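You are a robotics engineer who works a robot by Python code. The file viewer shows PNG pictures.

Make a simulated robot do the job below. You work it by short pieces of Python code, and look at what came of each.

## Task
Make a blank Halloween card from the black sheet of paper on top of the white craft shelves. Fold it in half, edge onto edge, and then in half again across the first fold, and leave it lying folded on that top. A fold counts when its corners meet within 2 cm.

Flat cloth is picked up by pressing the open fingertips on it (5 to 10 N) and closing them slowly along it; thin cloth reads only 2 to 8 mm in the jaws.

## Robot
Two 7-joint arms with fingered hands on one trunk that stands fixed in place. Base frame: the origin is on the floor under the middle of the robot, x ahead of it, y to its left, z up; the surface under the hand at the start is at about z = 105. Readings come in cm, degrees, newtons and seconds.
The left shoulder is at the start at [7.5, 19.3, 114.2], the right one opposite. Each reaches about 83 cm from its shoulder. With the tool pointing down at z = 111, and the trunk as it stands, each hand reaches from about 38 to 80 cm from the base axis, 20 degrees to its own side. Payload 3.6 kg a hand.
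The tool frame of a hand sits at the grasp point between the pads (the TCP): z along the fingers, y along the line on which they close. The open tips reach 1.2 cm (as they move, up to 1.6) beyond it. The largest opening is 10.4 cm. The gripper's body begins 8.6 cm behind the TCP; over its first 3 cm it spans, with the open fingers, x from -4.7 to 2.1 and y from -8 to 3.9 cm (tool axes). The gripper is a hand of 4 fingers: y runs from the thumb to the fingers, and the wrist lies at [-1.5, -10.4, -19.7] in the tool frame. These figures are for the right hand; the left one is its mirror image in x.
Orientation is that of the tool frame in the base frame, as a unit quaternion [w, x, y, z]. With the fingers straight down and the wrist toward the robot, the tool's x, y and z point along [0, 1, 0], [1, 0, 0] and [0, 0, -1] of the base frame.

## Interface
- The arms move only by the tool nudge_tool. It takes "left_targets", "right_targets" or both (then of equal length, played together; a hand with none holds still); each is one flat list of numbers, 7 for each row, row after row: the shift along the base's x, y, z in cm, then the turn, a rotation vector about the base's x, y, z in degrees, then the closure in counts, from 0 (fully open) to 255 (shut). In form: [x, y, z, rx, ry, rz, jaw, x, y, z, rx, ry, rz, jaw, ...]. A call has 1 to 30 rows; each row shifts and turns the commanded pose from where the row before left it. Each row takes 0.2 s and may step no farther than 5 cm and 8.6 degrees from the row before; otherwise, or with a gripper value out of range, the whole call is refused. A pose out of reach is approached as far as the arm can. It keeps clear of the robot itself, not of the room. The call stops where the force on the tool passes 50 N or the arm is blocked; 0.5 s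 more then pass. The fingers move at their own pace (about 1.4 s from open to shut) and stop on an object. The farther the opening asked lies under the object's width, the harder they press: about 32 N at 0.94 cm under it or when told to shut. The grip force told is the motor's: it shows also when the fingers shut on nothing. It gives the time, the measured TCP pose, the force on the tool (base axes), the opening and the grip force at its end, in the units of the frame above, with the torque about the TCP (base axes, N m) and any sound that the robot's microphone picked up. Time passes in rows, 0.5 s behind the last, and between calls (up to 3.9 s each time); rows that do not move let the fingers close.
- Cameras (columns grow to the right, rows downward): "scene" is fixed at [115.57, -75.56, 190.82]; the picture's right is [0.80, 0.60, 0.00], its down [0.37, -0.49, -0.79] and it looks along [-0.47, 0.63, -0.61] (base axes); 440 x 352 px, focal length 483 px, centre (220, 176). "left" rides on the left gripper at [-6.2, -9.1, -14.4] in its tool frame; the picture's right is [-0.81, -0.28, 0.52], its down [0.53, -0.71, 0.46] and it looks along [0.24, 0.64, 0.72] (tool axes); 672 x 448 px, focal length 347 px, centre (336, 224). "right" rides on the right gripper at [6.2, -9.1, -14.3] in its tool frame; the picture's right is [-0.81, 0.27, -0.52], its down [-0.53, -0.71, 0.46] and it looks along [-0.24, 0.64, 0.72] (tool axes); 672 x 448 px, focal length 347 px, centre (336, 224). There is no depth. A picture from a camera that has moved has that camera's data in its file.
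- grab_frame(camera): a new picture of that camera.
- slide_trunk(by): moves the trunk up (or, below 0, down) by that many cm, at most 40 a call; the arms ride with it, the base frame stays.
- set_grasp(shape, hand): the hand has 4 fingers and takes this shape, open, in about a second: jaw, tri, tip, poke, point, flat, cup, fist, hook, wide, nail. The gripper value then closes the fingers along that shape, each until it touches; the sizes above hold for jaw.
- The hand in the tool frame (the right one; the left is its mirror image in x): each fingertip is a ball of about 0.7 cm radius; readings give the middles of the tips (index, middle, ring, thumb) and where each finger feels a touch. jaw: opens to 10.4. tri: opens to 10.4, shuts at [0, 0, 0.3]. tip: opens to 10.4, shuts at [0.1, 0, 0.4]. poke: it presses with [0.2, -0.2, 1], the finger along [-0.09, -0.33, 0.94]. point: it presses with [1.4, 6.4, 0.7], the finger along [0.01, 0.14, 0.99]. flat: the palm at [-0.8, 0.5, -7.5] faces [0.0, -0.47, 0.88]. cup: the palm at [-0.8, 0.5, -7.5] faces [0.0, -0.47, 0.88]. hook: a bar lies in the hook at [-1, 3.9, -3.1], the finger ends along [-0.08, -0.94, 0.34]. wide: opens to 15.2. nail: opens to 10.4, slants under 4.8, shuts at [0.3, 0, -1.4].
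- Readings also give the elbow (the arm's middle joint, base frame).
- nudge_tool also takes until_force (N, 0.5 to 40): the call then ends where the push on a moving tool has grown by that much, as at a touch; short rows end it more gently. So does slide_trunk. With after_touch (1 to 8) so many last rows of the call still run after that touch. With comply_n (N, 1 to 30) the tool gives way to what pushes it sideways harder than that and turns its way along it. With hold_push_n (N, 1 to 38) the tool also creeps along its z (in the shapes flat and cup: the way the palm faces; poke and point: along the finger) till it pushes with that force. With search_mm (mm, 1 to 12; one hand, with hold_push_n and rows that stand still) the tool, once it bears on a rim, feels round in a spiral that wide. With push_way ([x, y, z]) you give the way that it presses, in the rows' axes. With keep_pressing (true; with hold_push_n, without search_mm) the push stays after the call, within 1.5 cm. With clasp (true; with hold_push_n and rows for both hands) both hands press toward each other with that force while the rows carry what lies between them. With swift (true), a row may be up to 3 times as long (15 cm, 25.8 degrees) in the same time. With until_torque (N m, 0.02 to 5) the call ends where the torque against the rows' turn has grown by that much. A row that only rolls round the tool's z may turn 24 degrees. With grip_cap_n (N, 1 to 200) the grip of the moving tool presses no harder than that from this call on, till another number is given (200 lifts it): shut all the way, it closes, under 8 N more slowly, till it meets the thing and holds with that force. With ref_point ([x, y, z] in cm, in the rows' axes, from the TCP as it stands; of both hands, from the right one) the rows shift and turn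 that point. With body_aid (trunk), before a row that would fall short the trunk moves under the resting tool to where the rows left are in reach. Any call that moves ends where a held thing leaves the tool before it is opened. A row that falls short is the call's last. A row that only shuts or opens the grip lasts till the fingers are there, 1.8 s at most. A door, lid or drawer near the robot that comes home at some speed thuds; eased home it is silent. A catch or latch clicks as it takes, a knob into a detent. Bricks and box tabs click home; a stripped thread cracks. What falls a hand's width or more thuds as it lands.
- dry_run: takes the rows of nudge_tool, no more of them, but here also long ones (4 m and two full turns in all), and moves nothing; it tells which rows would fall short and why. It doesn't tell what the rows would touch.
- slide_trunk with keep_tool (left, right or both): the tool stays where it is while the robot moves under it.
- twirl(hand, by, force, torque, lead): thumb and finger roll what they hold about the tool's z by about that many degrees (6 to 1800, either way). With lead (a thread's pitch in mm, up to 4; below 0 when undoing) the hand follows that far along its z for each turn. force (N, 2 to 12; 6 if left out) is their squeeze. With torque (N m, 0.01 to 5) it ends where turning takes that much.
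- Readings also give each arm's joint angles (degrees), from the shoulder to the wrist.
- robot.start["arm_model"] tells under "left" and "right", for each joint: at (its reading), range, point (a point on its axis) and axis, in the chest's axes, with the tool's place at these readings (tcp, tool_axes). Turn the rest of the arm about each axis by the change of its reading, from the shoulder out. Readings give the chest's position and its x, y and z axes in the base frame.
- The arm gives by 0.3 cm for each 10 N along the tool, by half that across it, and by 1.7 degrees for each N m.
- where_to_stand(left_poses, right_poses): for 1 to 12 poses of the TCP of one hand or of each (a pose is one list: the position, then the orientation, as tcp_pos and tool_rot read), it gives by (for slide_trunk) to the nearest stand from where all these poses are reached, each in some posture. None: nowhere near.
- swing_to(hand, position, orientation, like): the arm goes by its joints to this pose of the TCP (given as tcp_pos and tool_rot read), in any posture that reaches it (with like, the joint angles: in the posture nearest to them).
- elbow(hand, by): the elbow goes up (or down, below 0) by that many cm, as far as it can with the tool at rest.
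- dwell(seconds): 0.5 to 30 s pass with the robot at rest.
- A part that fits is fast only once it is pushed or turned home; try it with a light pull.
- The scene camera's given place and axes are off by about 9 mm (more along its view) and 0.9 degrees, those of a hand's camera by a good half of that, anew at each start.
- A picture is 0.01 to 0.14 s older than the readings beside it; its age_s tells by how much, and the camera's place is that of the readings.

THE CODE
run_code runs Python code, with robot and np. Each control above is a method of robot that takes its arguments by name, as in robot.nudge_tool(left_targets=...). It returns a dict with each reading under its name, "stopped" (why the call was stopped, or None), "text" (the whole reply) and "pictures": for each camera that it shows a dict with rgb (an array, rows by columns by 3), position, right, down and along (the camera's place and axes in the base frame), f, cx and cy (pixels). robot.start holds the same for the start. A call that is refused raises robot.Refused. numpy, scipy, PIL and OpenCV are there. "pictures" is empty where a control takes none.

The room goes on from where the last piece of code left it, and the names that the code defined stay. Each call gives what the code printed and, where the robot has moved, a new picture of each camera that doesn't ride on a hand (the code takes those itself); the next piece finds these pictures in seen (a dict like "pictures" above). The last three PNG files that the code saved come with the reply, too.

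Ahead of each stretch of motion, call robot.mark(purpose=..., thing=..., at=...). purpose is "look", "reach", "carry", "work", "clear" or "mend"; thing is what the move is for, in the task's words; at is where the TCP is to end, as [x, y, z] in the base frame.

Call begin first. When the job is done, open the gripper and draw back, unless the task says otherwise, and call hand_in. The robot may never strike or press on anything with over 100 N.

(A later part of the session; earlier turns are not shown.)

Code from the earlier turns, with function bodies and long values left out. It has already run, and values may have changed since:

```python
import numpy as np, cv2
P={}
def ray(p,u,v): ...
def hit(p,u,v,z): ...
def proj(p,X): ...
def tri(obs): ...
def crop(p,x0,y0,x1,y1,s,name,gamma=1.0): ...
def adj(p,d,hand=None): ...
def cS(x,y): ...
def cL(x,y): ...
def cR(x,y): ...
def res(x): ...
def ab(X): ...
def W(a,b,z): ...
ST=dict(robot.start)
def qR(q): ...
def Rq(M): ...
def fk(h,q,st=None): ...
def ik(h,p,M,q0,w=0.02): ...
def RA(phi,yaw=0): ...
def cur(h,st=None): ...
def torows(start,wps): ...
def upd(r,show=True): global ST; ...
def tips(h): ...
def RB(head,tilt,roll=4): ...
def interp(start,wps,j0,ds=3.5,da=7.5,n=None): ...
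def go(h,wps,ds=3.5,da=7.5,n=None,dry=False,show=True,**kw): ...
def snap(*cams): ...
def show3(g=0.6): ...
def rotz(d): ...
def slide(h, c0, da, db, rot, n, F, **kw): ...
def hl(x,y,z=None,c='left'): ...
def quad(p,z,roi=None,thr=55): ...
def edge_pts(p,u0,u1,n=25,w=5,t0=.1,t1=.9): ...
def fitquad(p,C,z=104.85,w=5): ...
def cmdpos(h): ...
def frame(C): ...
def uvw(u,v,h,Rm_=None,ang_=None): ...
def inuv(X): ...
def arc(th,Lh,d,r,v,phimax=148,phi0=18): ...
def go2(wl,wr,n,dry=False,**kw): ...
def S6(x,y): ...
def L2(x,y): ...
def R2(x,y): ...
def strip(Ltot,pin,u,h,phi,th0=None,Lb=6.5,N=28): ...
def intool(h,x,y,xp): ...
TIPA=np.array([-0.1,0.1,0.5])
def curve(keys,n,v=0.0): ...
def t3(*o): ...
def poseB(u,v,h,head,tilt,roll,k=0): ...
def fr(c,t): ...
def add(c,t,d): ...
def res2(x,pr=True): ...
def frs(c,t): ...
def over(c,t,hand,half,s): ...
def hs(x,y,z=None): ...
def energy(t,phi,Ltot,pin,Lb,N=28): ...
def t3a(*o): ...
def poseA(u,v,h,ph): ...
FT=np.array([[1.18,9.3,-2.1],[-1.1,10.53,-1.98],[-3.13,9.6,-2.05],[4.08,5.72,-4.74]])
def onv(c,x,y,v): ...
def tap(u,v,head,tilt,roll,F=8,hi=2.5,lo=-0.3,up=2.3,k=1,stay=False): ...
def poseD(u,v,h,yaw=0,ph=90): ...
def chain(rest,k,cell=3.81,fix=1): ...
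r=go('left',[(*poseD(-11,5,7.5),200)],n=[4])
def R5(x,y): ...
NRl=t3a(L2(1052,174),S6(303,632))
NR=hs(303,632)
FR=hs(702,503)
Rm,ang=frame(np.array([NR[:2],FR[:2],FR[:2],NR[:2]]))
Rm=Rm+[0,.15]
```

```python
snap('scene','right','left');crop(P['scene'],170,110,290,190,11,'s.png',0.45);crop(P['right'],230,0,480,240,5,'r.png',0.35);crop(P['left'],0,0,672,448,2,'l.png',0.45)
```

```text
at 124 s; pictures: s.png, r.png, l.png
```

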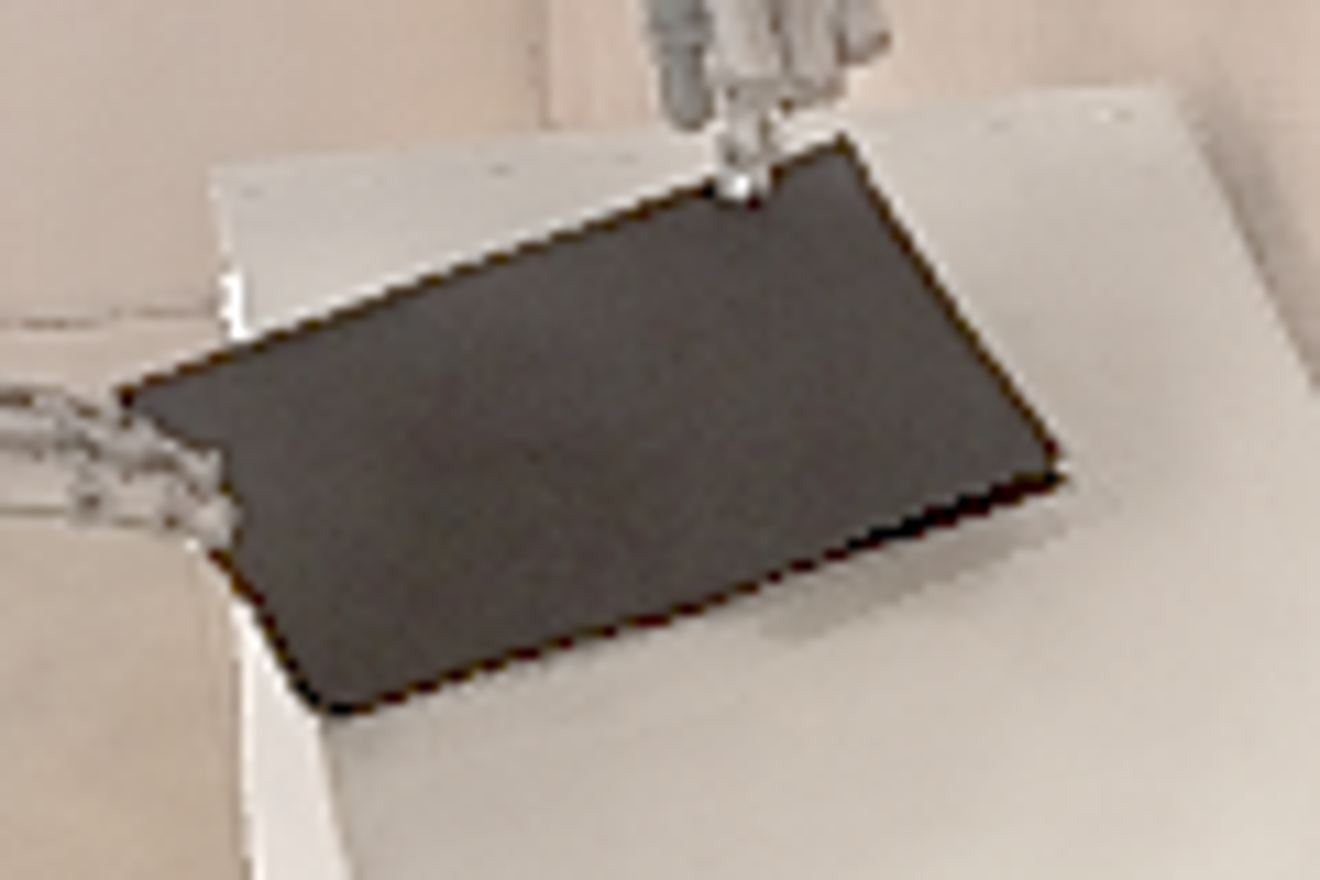

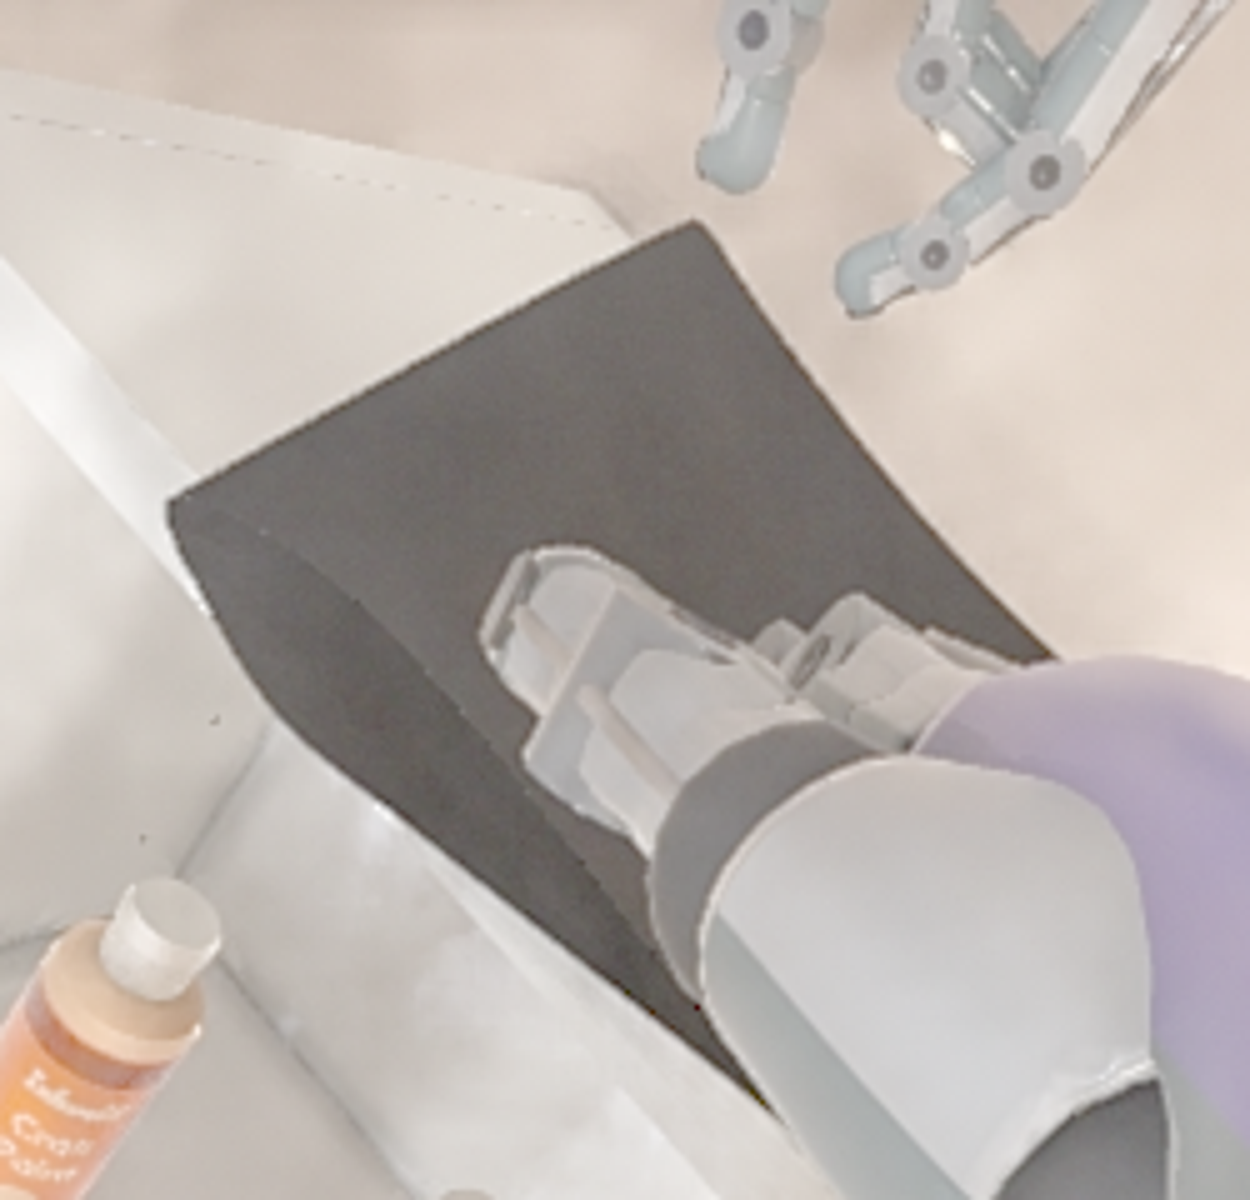

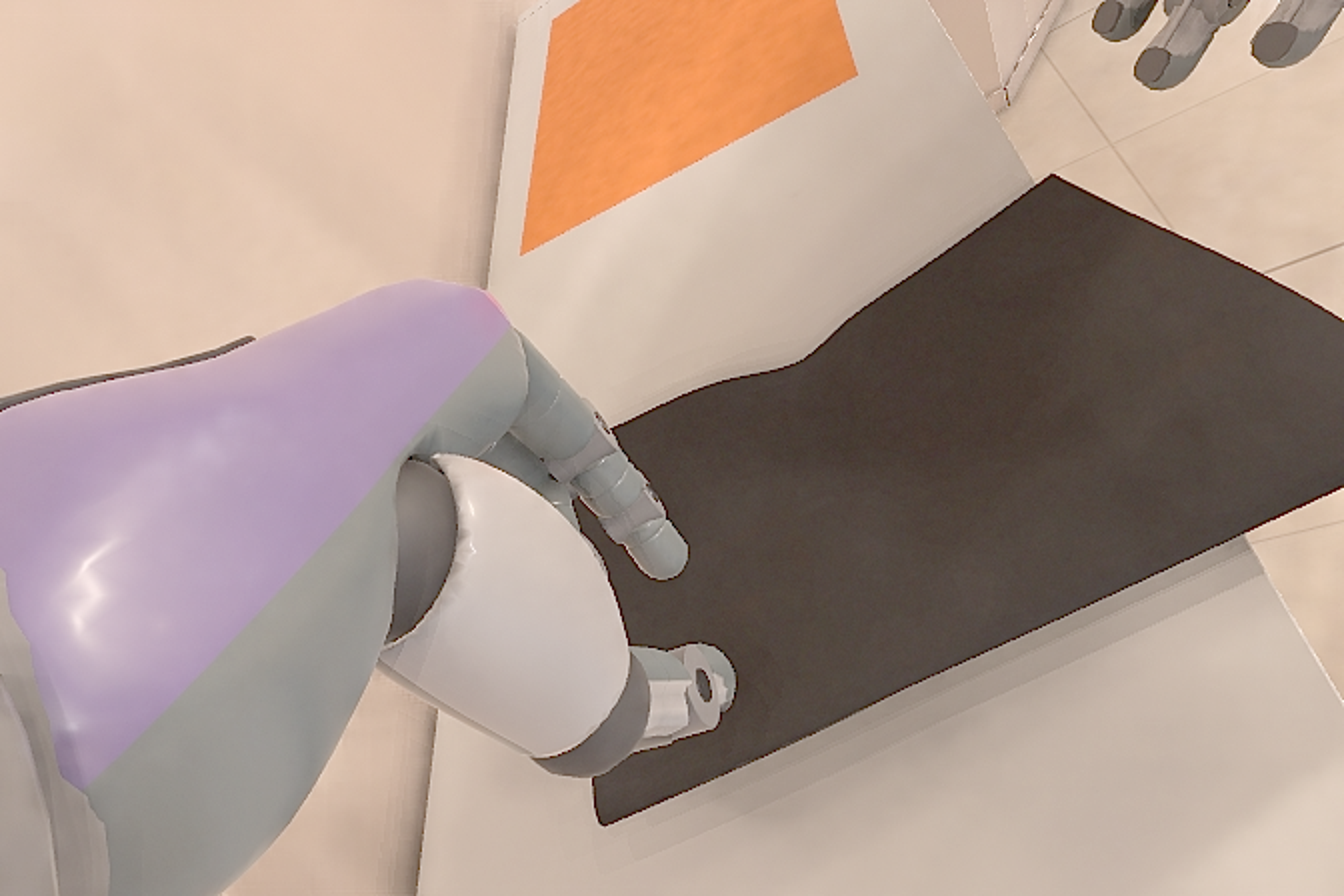

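```python
r=upd(robot.dwell(seconds=3),False)
snap('scene','right','left');crop(P['scene'],170,110,290,190,11,'s.png',0.45);crop(P['right'],230,0,480,240,5,'r.png',0.35);crop(P['left'],0,0,672,448,2,'l.png',0.45)
```

```text
at 127 s; pictures: scene, s.png, r.png, l.png
```

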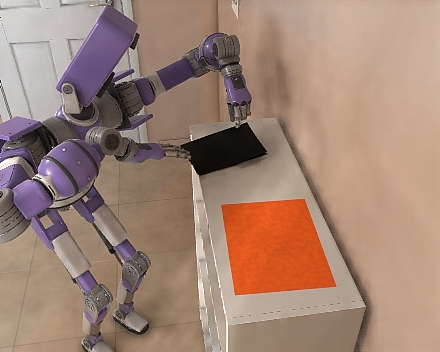

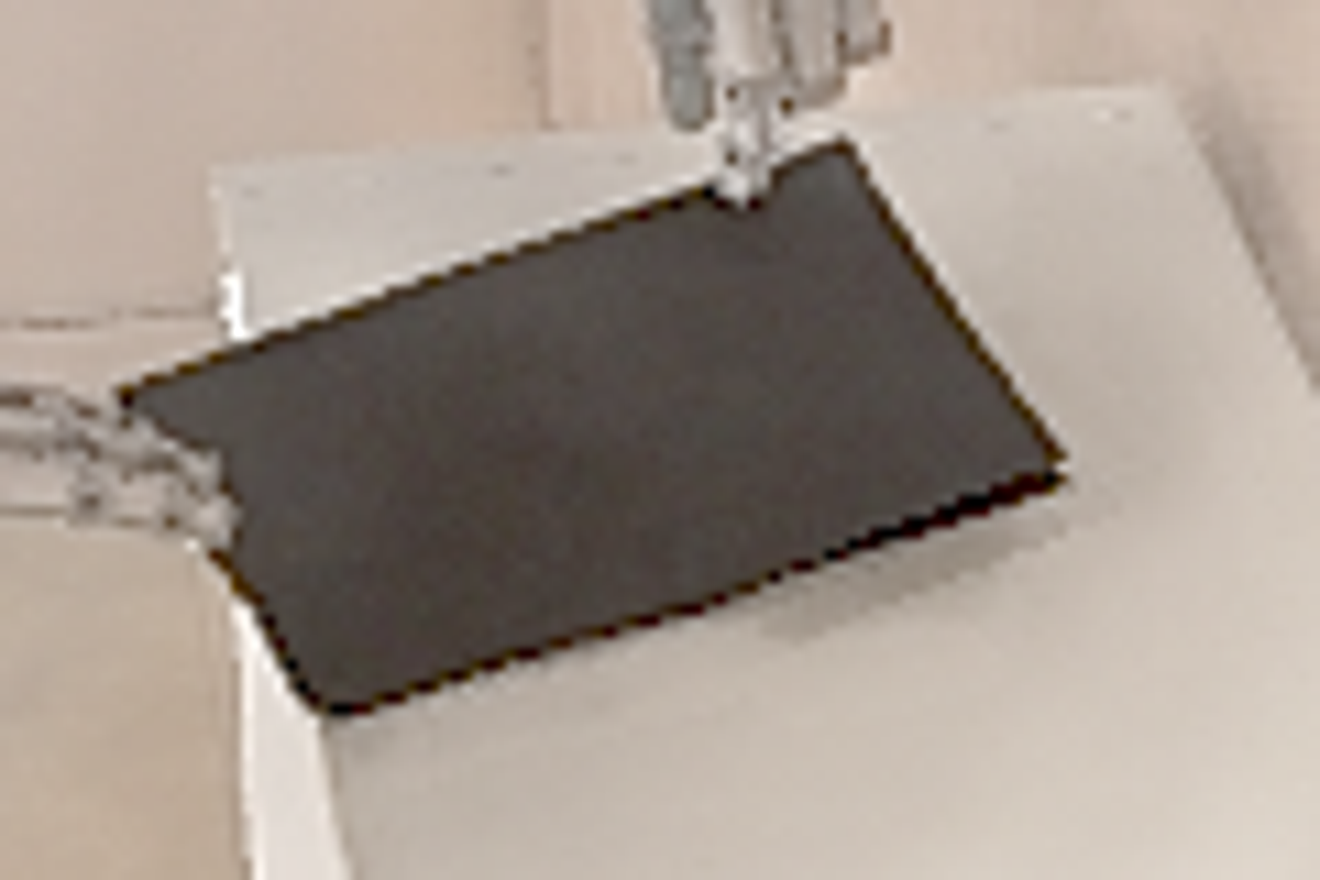

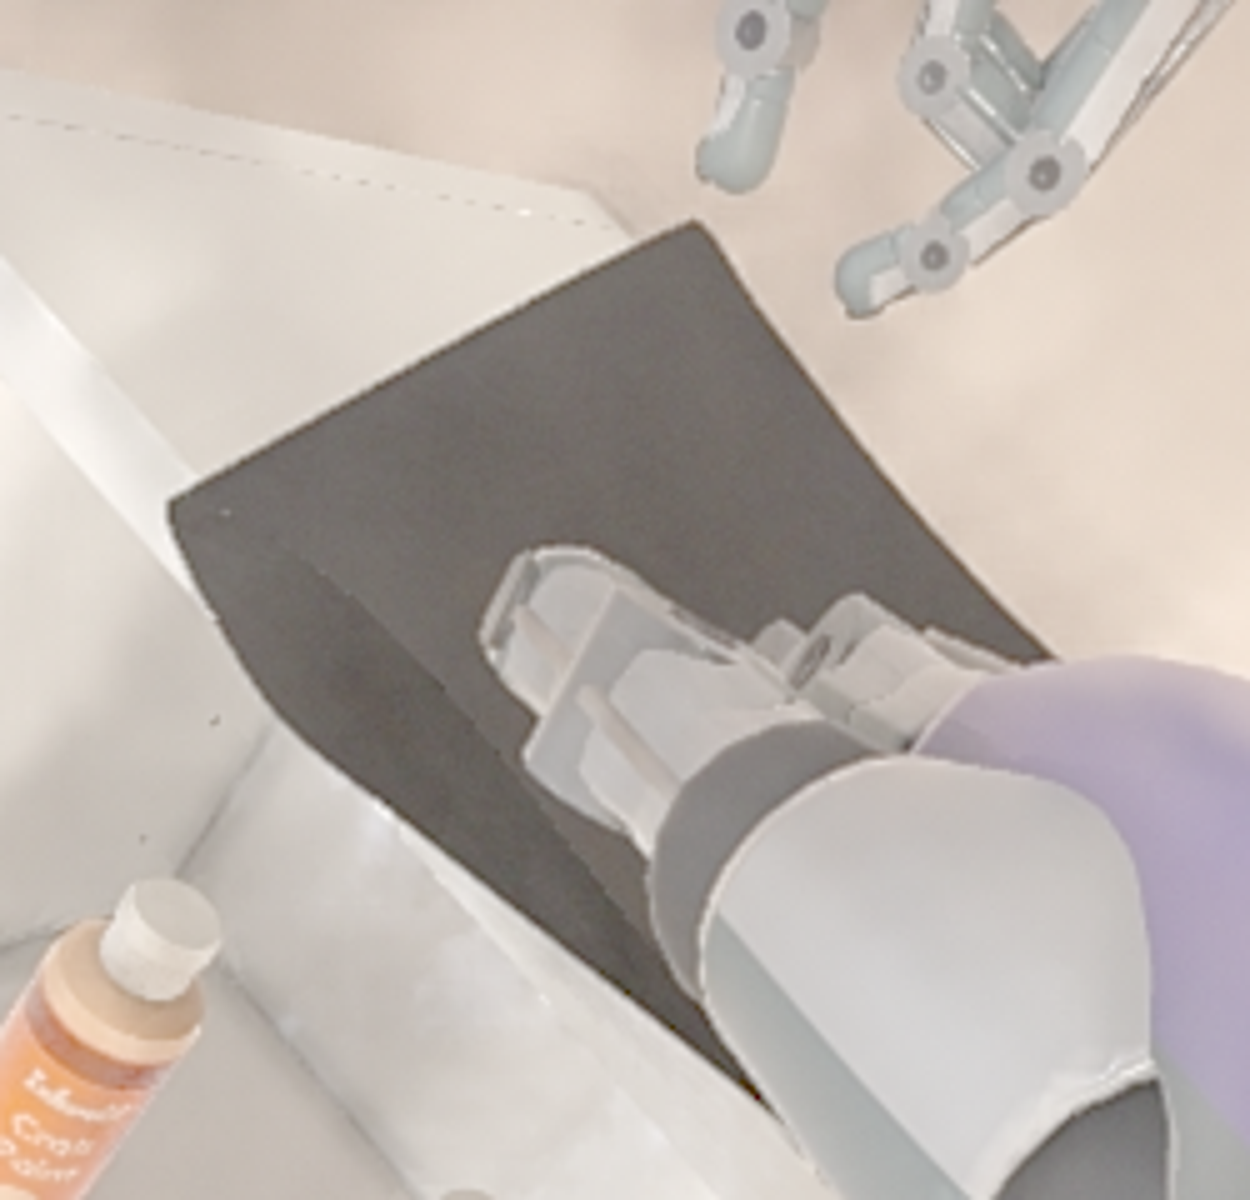

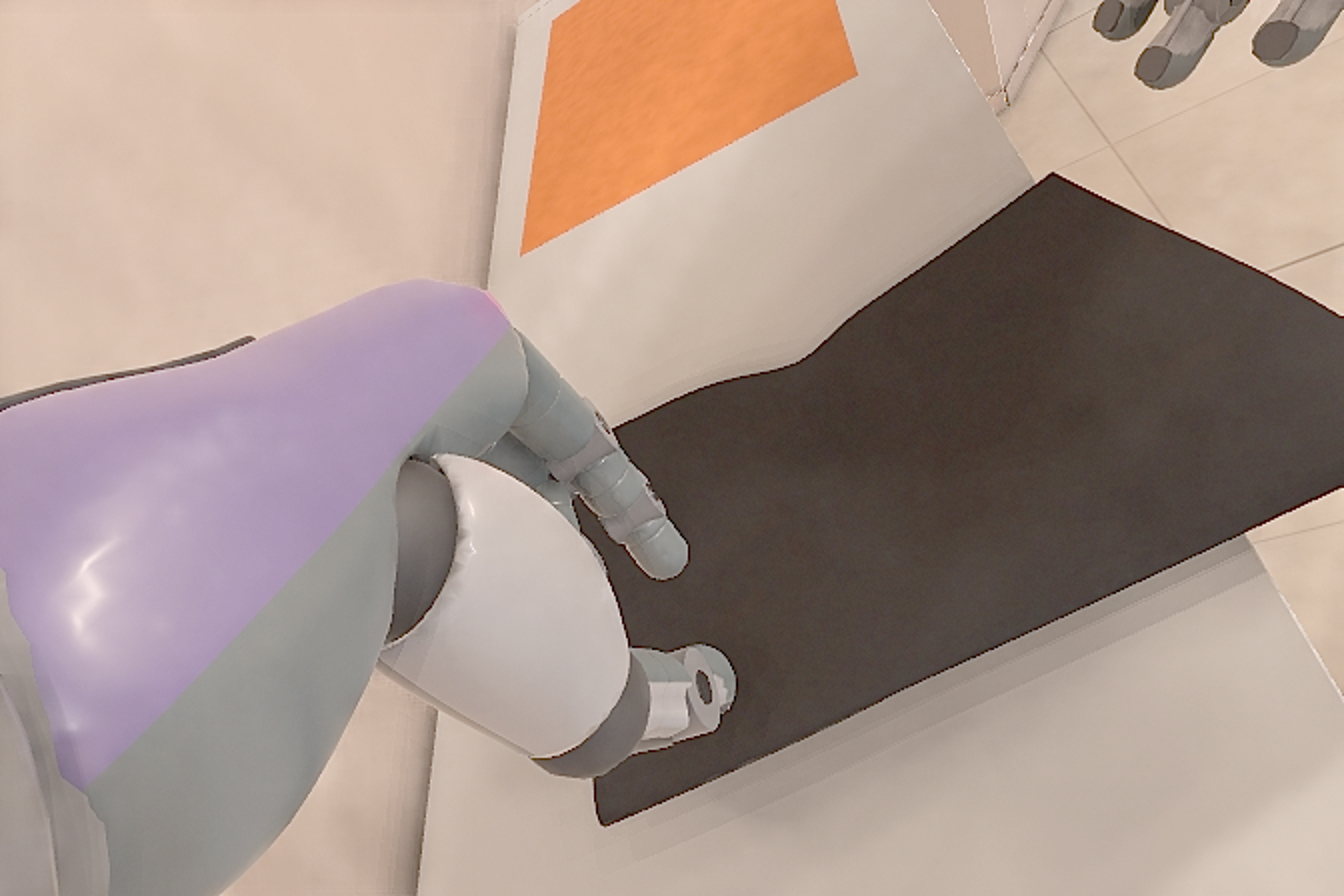

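```python
ang=14.6;Rm=np.array([13.6,47.75])+7.55*np.array([np.cos(np.radians(ang)),np.sin(np.radians(ang))])
print(Rm,inuv(W(9.65,34.7,106.7)),inuv(W(4.0,56.8,109.6)))
w0=[(*poseD(-12.8,0,6,-90),103),(*poseD(-13.3,0,3.2,-90),103),(*poseD(-14.1,0,1.3,-90),103)]
c0=ab(w0[-1][0]);c1=np.array([2.3,53-6.5,c0[2]])
w1=[(W(*(c0+(c1-c0)*s)),rotz(77*s)@w0[-1][1],103) for s in (.25,.5,.75,1)]
print(c0,c1)
go('left',w0+w1,dry=True)
q=np.array(ST['left_joint angles'])
for p,M,j in w0+w1:
    q,e=ik('left',p,M,q);print(q.round(),round(e,1),ab(fk('left',q)[2][3]).round(),ab(fk('left',q)[2][5]).round())
```

```text
[20.91 49.65] [-14.66 -11.63   1.7 ] [-14.56  11.18   4.6 ]
[  7.26  46.1  106.8 ] [  2.3  46.5 106.8]
26 every row is in reach
left fingertips at the last pose, as now bent (base frame): [[35.9, 30.0, 106.3], [34.9, 32.0, 111.4], [35.7, 33.5, 112.2], [33.2, 32.5, 106.4]]
[ 129.   66.  -71.   96.  137. -109.  -71.] 0.1 [-17.  49. 118.] [  7.  57. 131.]
[ 126.   68.  -72.  100.  136. -107.  -74.] 0.0 [-18.  48. 117.] [  7.  57. 128.]
[ 124.   71.  -73.  102.  135. -105.  -76.] 0.0 [-20.  48. 116.] [  6.  57. 127.]
[125.  79. -73. 108. 133. -95. -63.] 0.0 [-24.  46. 116.] [  1.  56. 127.]
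[125.  88. -72. 115. 129. -87. -48.] 0.0 [-28.  44. 116.] [ -3.  54. 127.]
[126.  95. -71. 122. 123. -80. -32.] 0.0 [-31.  41. 115.] [ -6.  51. 127.]
[126. 102. -69. 129. 115. -76. -13.] 0.0 [-33.  38. 115.] [ -8.  48. 127.]
at 127 s; pictures: scene
```

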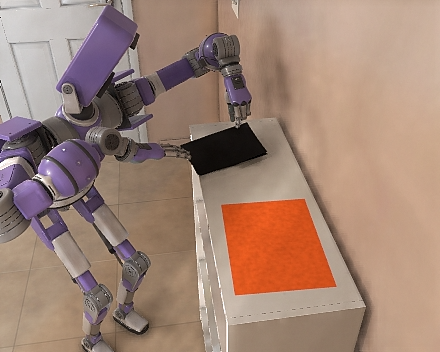

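```python
robot.mark(purpose='work',thing='black sheet of paper',at=list(w0[-1][0]))
w0[0]=(*poseD(-12.8,0,6.5,-90),103)
r=go('left',w0,n=[12,2,3])
r=go('left',[(*cur('left'),103)],n=[16],hold_push_n=34,push_way=[0,0,-1])
print([inuv(W(*t)) for t in tips('left')],r.get('left_touch'));show3(0.45)
```

```text
t 131.1 stopped: None
left abz [  7.15  46.   106.71] F [-0.35 -0.07  0.2 ] gap 6.11 grip 0.1 q [126.7, 71.8, -77.5, 103.1, 135.0, -103.1, -76.8]
right abz [ 24.1   26.52 107.43] F [-0.64 -0.21  0.1 ] gap 9.6 grip 0.1 q [130.4, 46.8, -78.4, 134.8, -87.3, 53.9, -157.3]
t 134.9 stopped: None
left abz [  7.09  45.73 106.23] F [-2.83  0.71 33.7 ] gap 6.19 grip 0.5 q [125.4, 72.4, -77.0, 103.9, 134.5, -102.0, -77.7]
right abz [ 24.16  26.54 107.3 ] F [ 0.57 -0.    0.1 ] gap 9.6 grip 0.1 q [130.4, 46.8, -78.4, 134.8, -87.4, 53.9, -157.3]
[array([-14.42,  -3.96,   0.84]), array([-13.46,  -0.02,   6.2 ]), array([-11.93,   0.35,   7.05]), array([-14.24,   3.72,   0.99])] [[-0.31, 3.9, 1.25], None, None, [-0.3, -4.57, 1.07]]
at 135 s; pictures: scene, s.png, l.png, r.png
```

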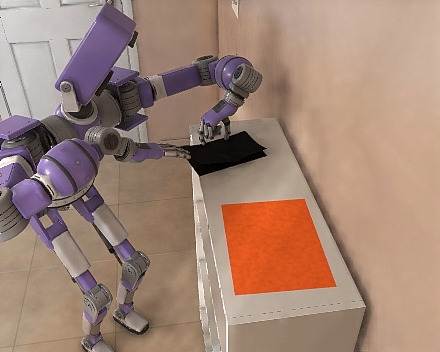

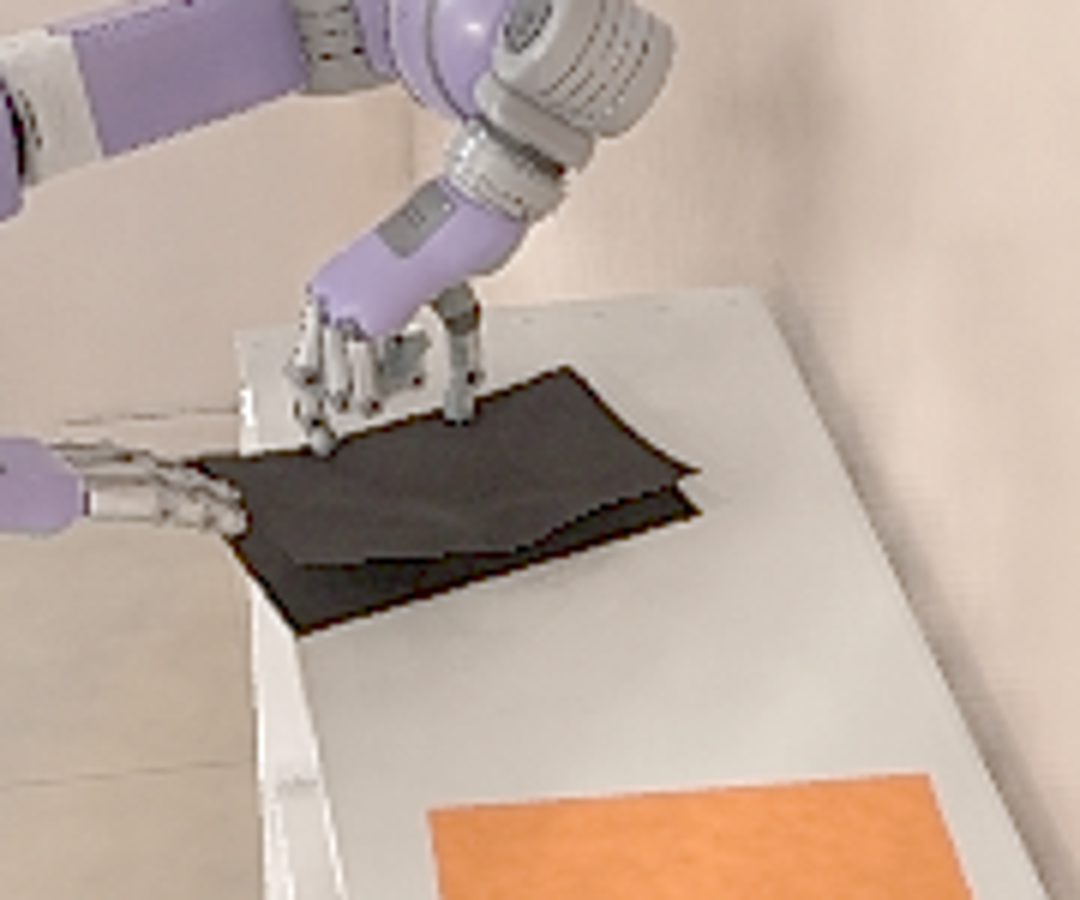

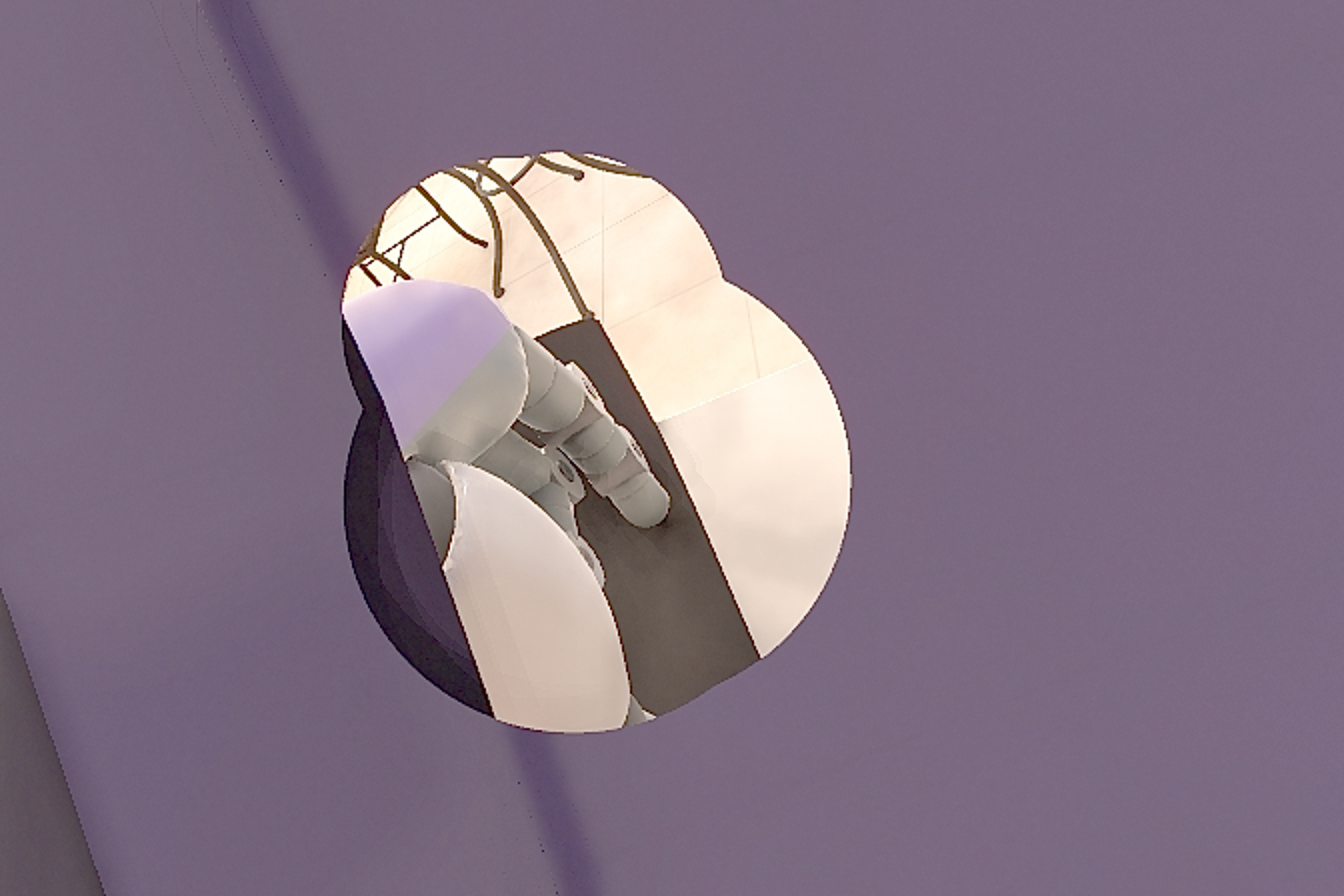

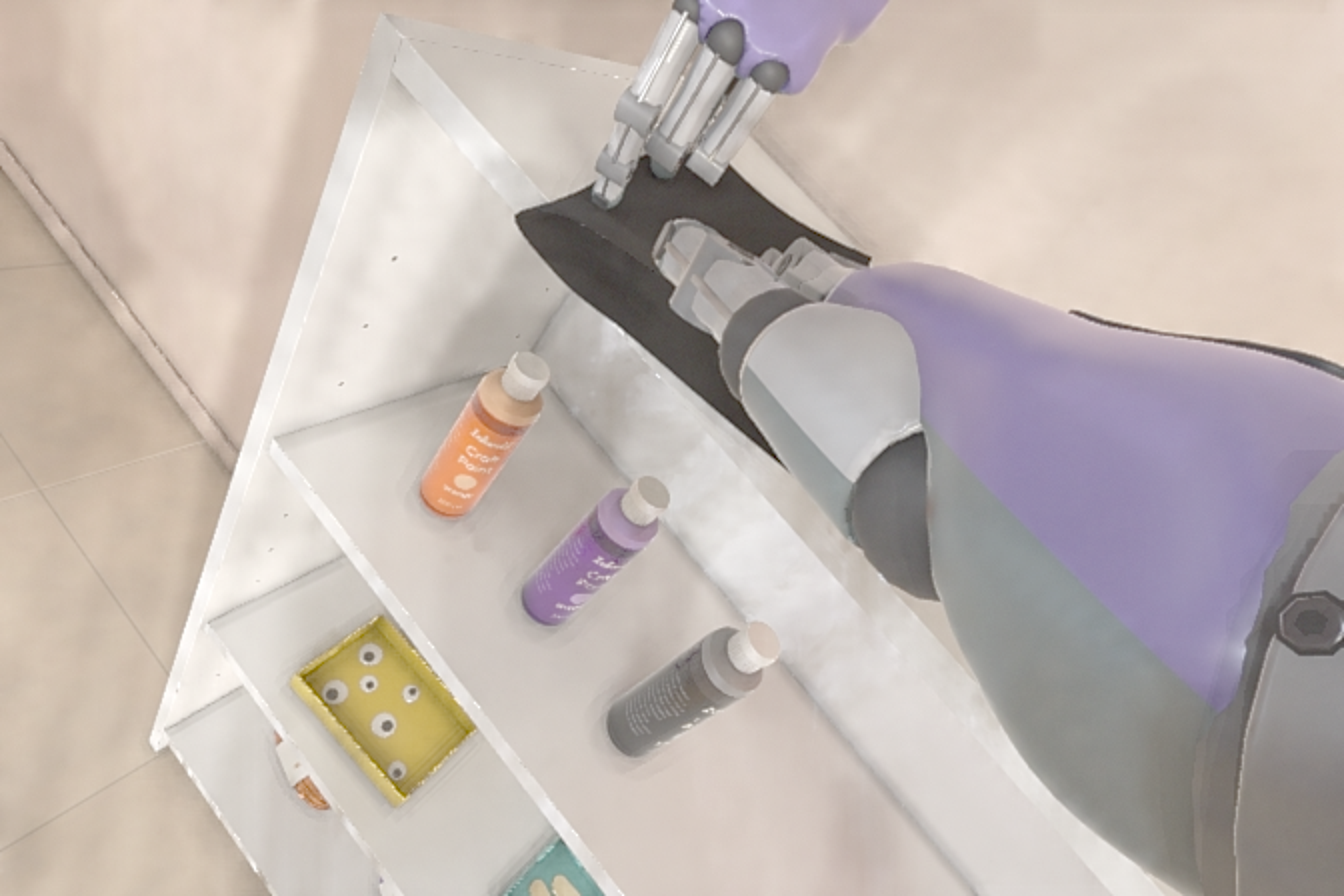

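```python
p,M=cur('left');c0=ab(p);t=tips('left');mid=(t[0]+t[3])/2
robot.mark(purpose='carry',thing='black sheet of paper',at=list(W(2.5,46.3,c0[2])))
r=go('left',[(p,M,103)],n=[4],hold_push_n=7,push_way=[0,0,-1])
r=slide('left',mid[:2],2.5-mid[0],46.3-mid[1],77,26,7)
print(tips('left'));show3(0.45)
```

```text
t 136.1 stopped: None
left abz [  7.05  46.04 106.28] F [-0.35 -1.06  7.2 ] gap 6.19 grip 0.9 q [125.3, 72.0, -76.9, 103.3, 134.7, -102.8, -77.3]
right abz [ 24.08  26.61 107.44] F [-0.14 -0.42  0.2 ] gap 9.6 grip 0.1 q [130.4, 46.8, -78.4, 134.8, -87.3, 54.0, -157.3]
t 141.8 stopped: None
left abz [  2.63  46.17 106.22] F [1.27 0.71 7.3 ] gap 6.0 grip 0.4 q [122.6, 102.8, -68.6, 130.1, 114.5, -72.4, -13.5]
right abz [ 24.1   26.6  107.41] F [-0.49  0.49 -0.1 ] gap 9.6 grip 0.0 q [130.4, 46.8, -78.4, 134.8, -87.3, 54.0, -157.3]
[[  6.31  46.35 105.87]
 [  2.09  46.98 111.02]
 [  1.92  48.69 111.94]
 [ -1.15  46.21 105.89]]
at 142 s; pictures: scene, s.png, l.png, r.png
```

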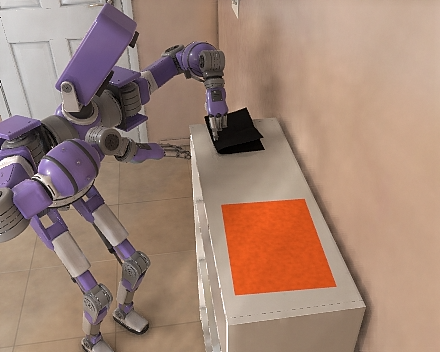

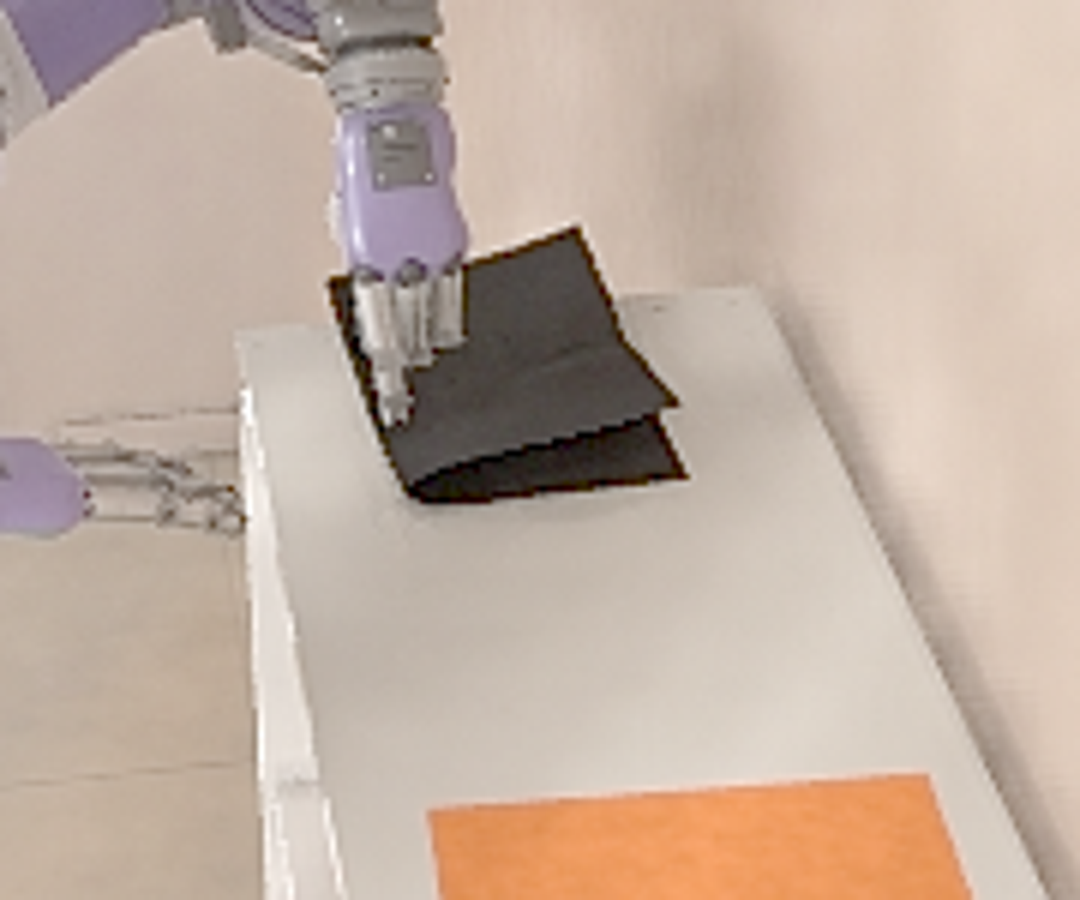

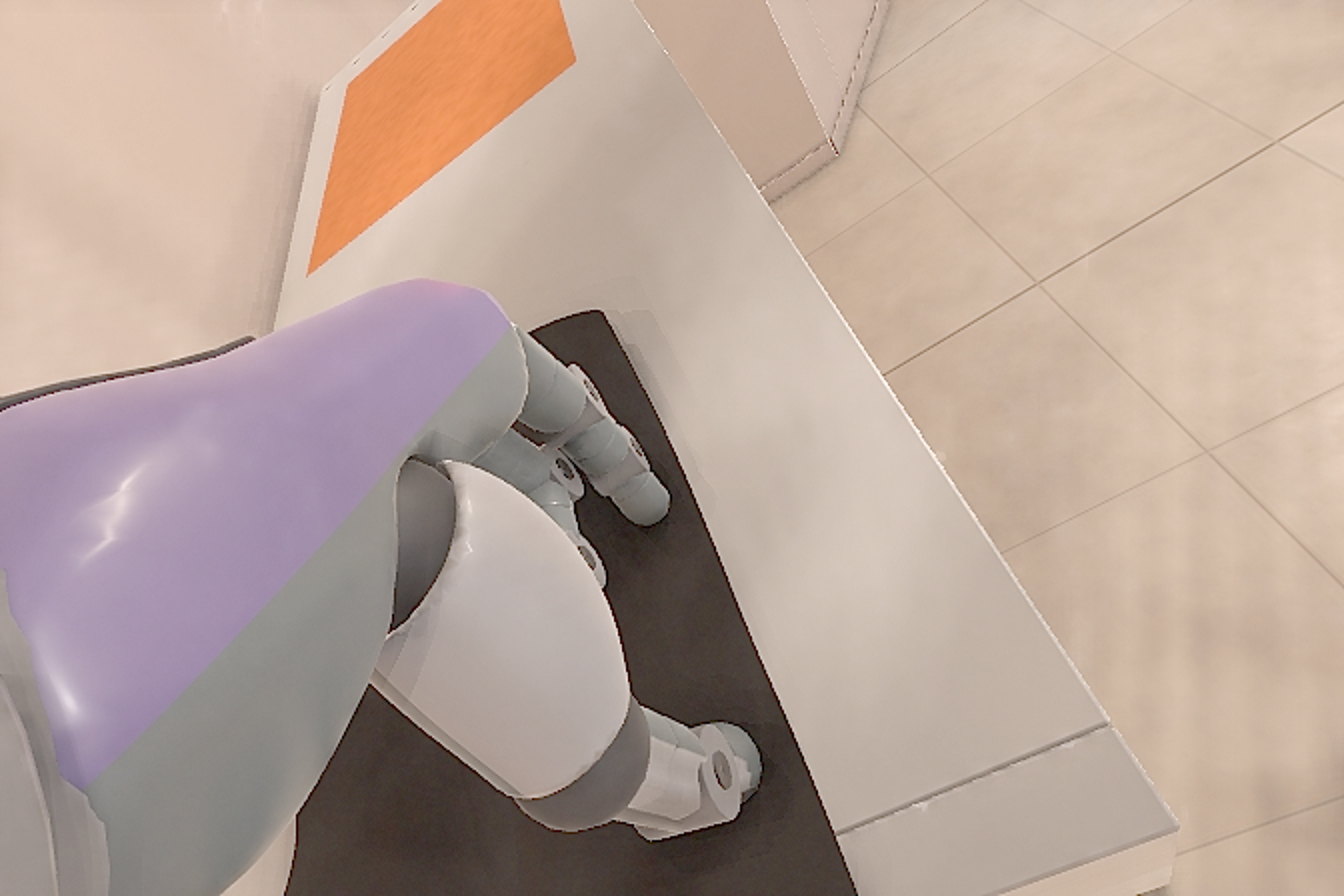

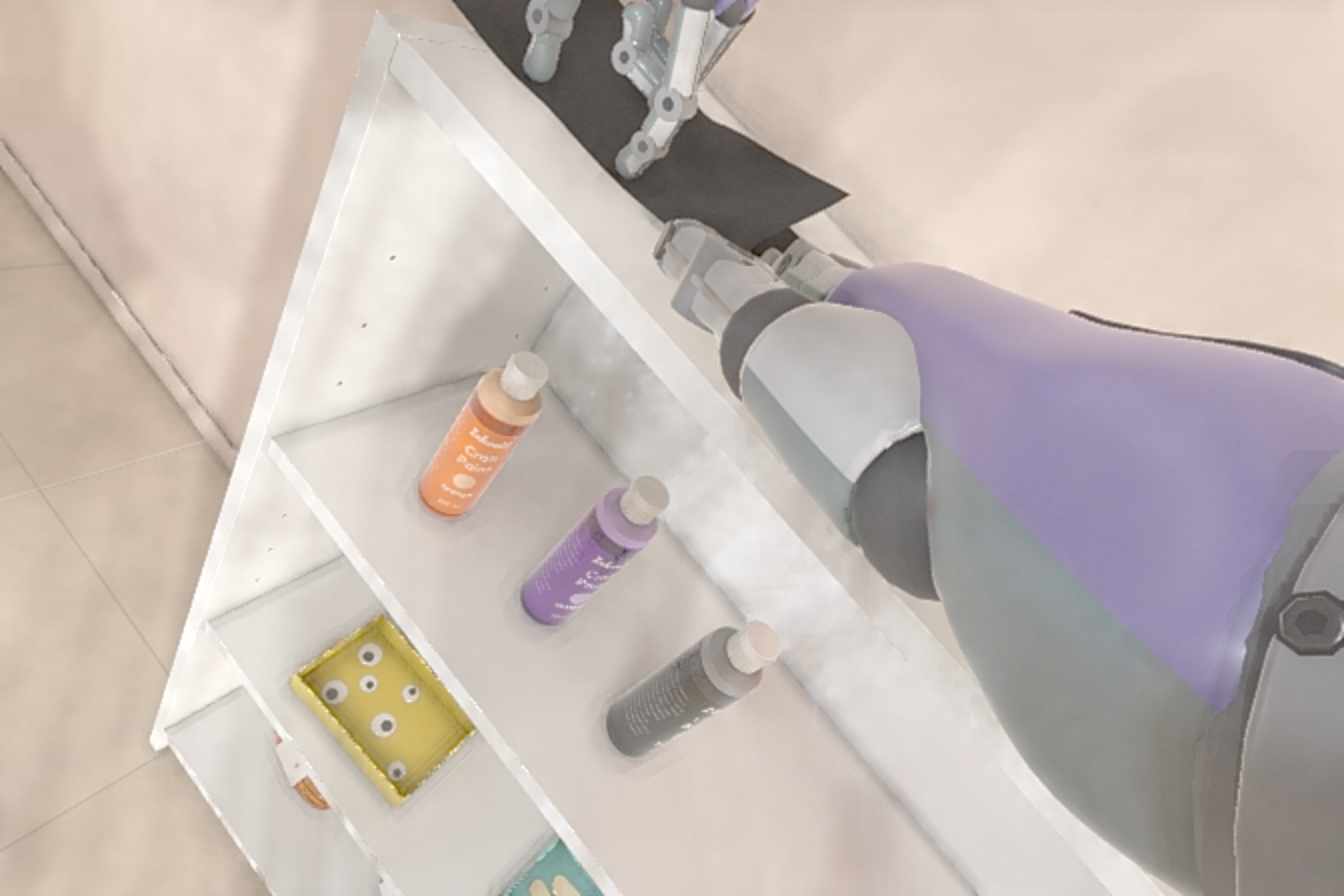

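```python
print(TIPA, FT, Rm, ang)
show3()
```

```text
[-0.1  0.1  0.5] [[ 1.18  9.3  -2.1 ]
 [-1.1  10.53 -1.98]
 [-3.13  9.6  -2.05]
 [ 4.08  5.72 -4.74]] [20.91 49.65] 14.6
at 142 s; pictures: s.png, l.png, r.png
```

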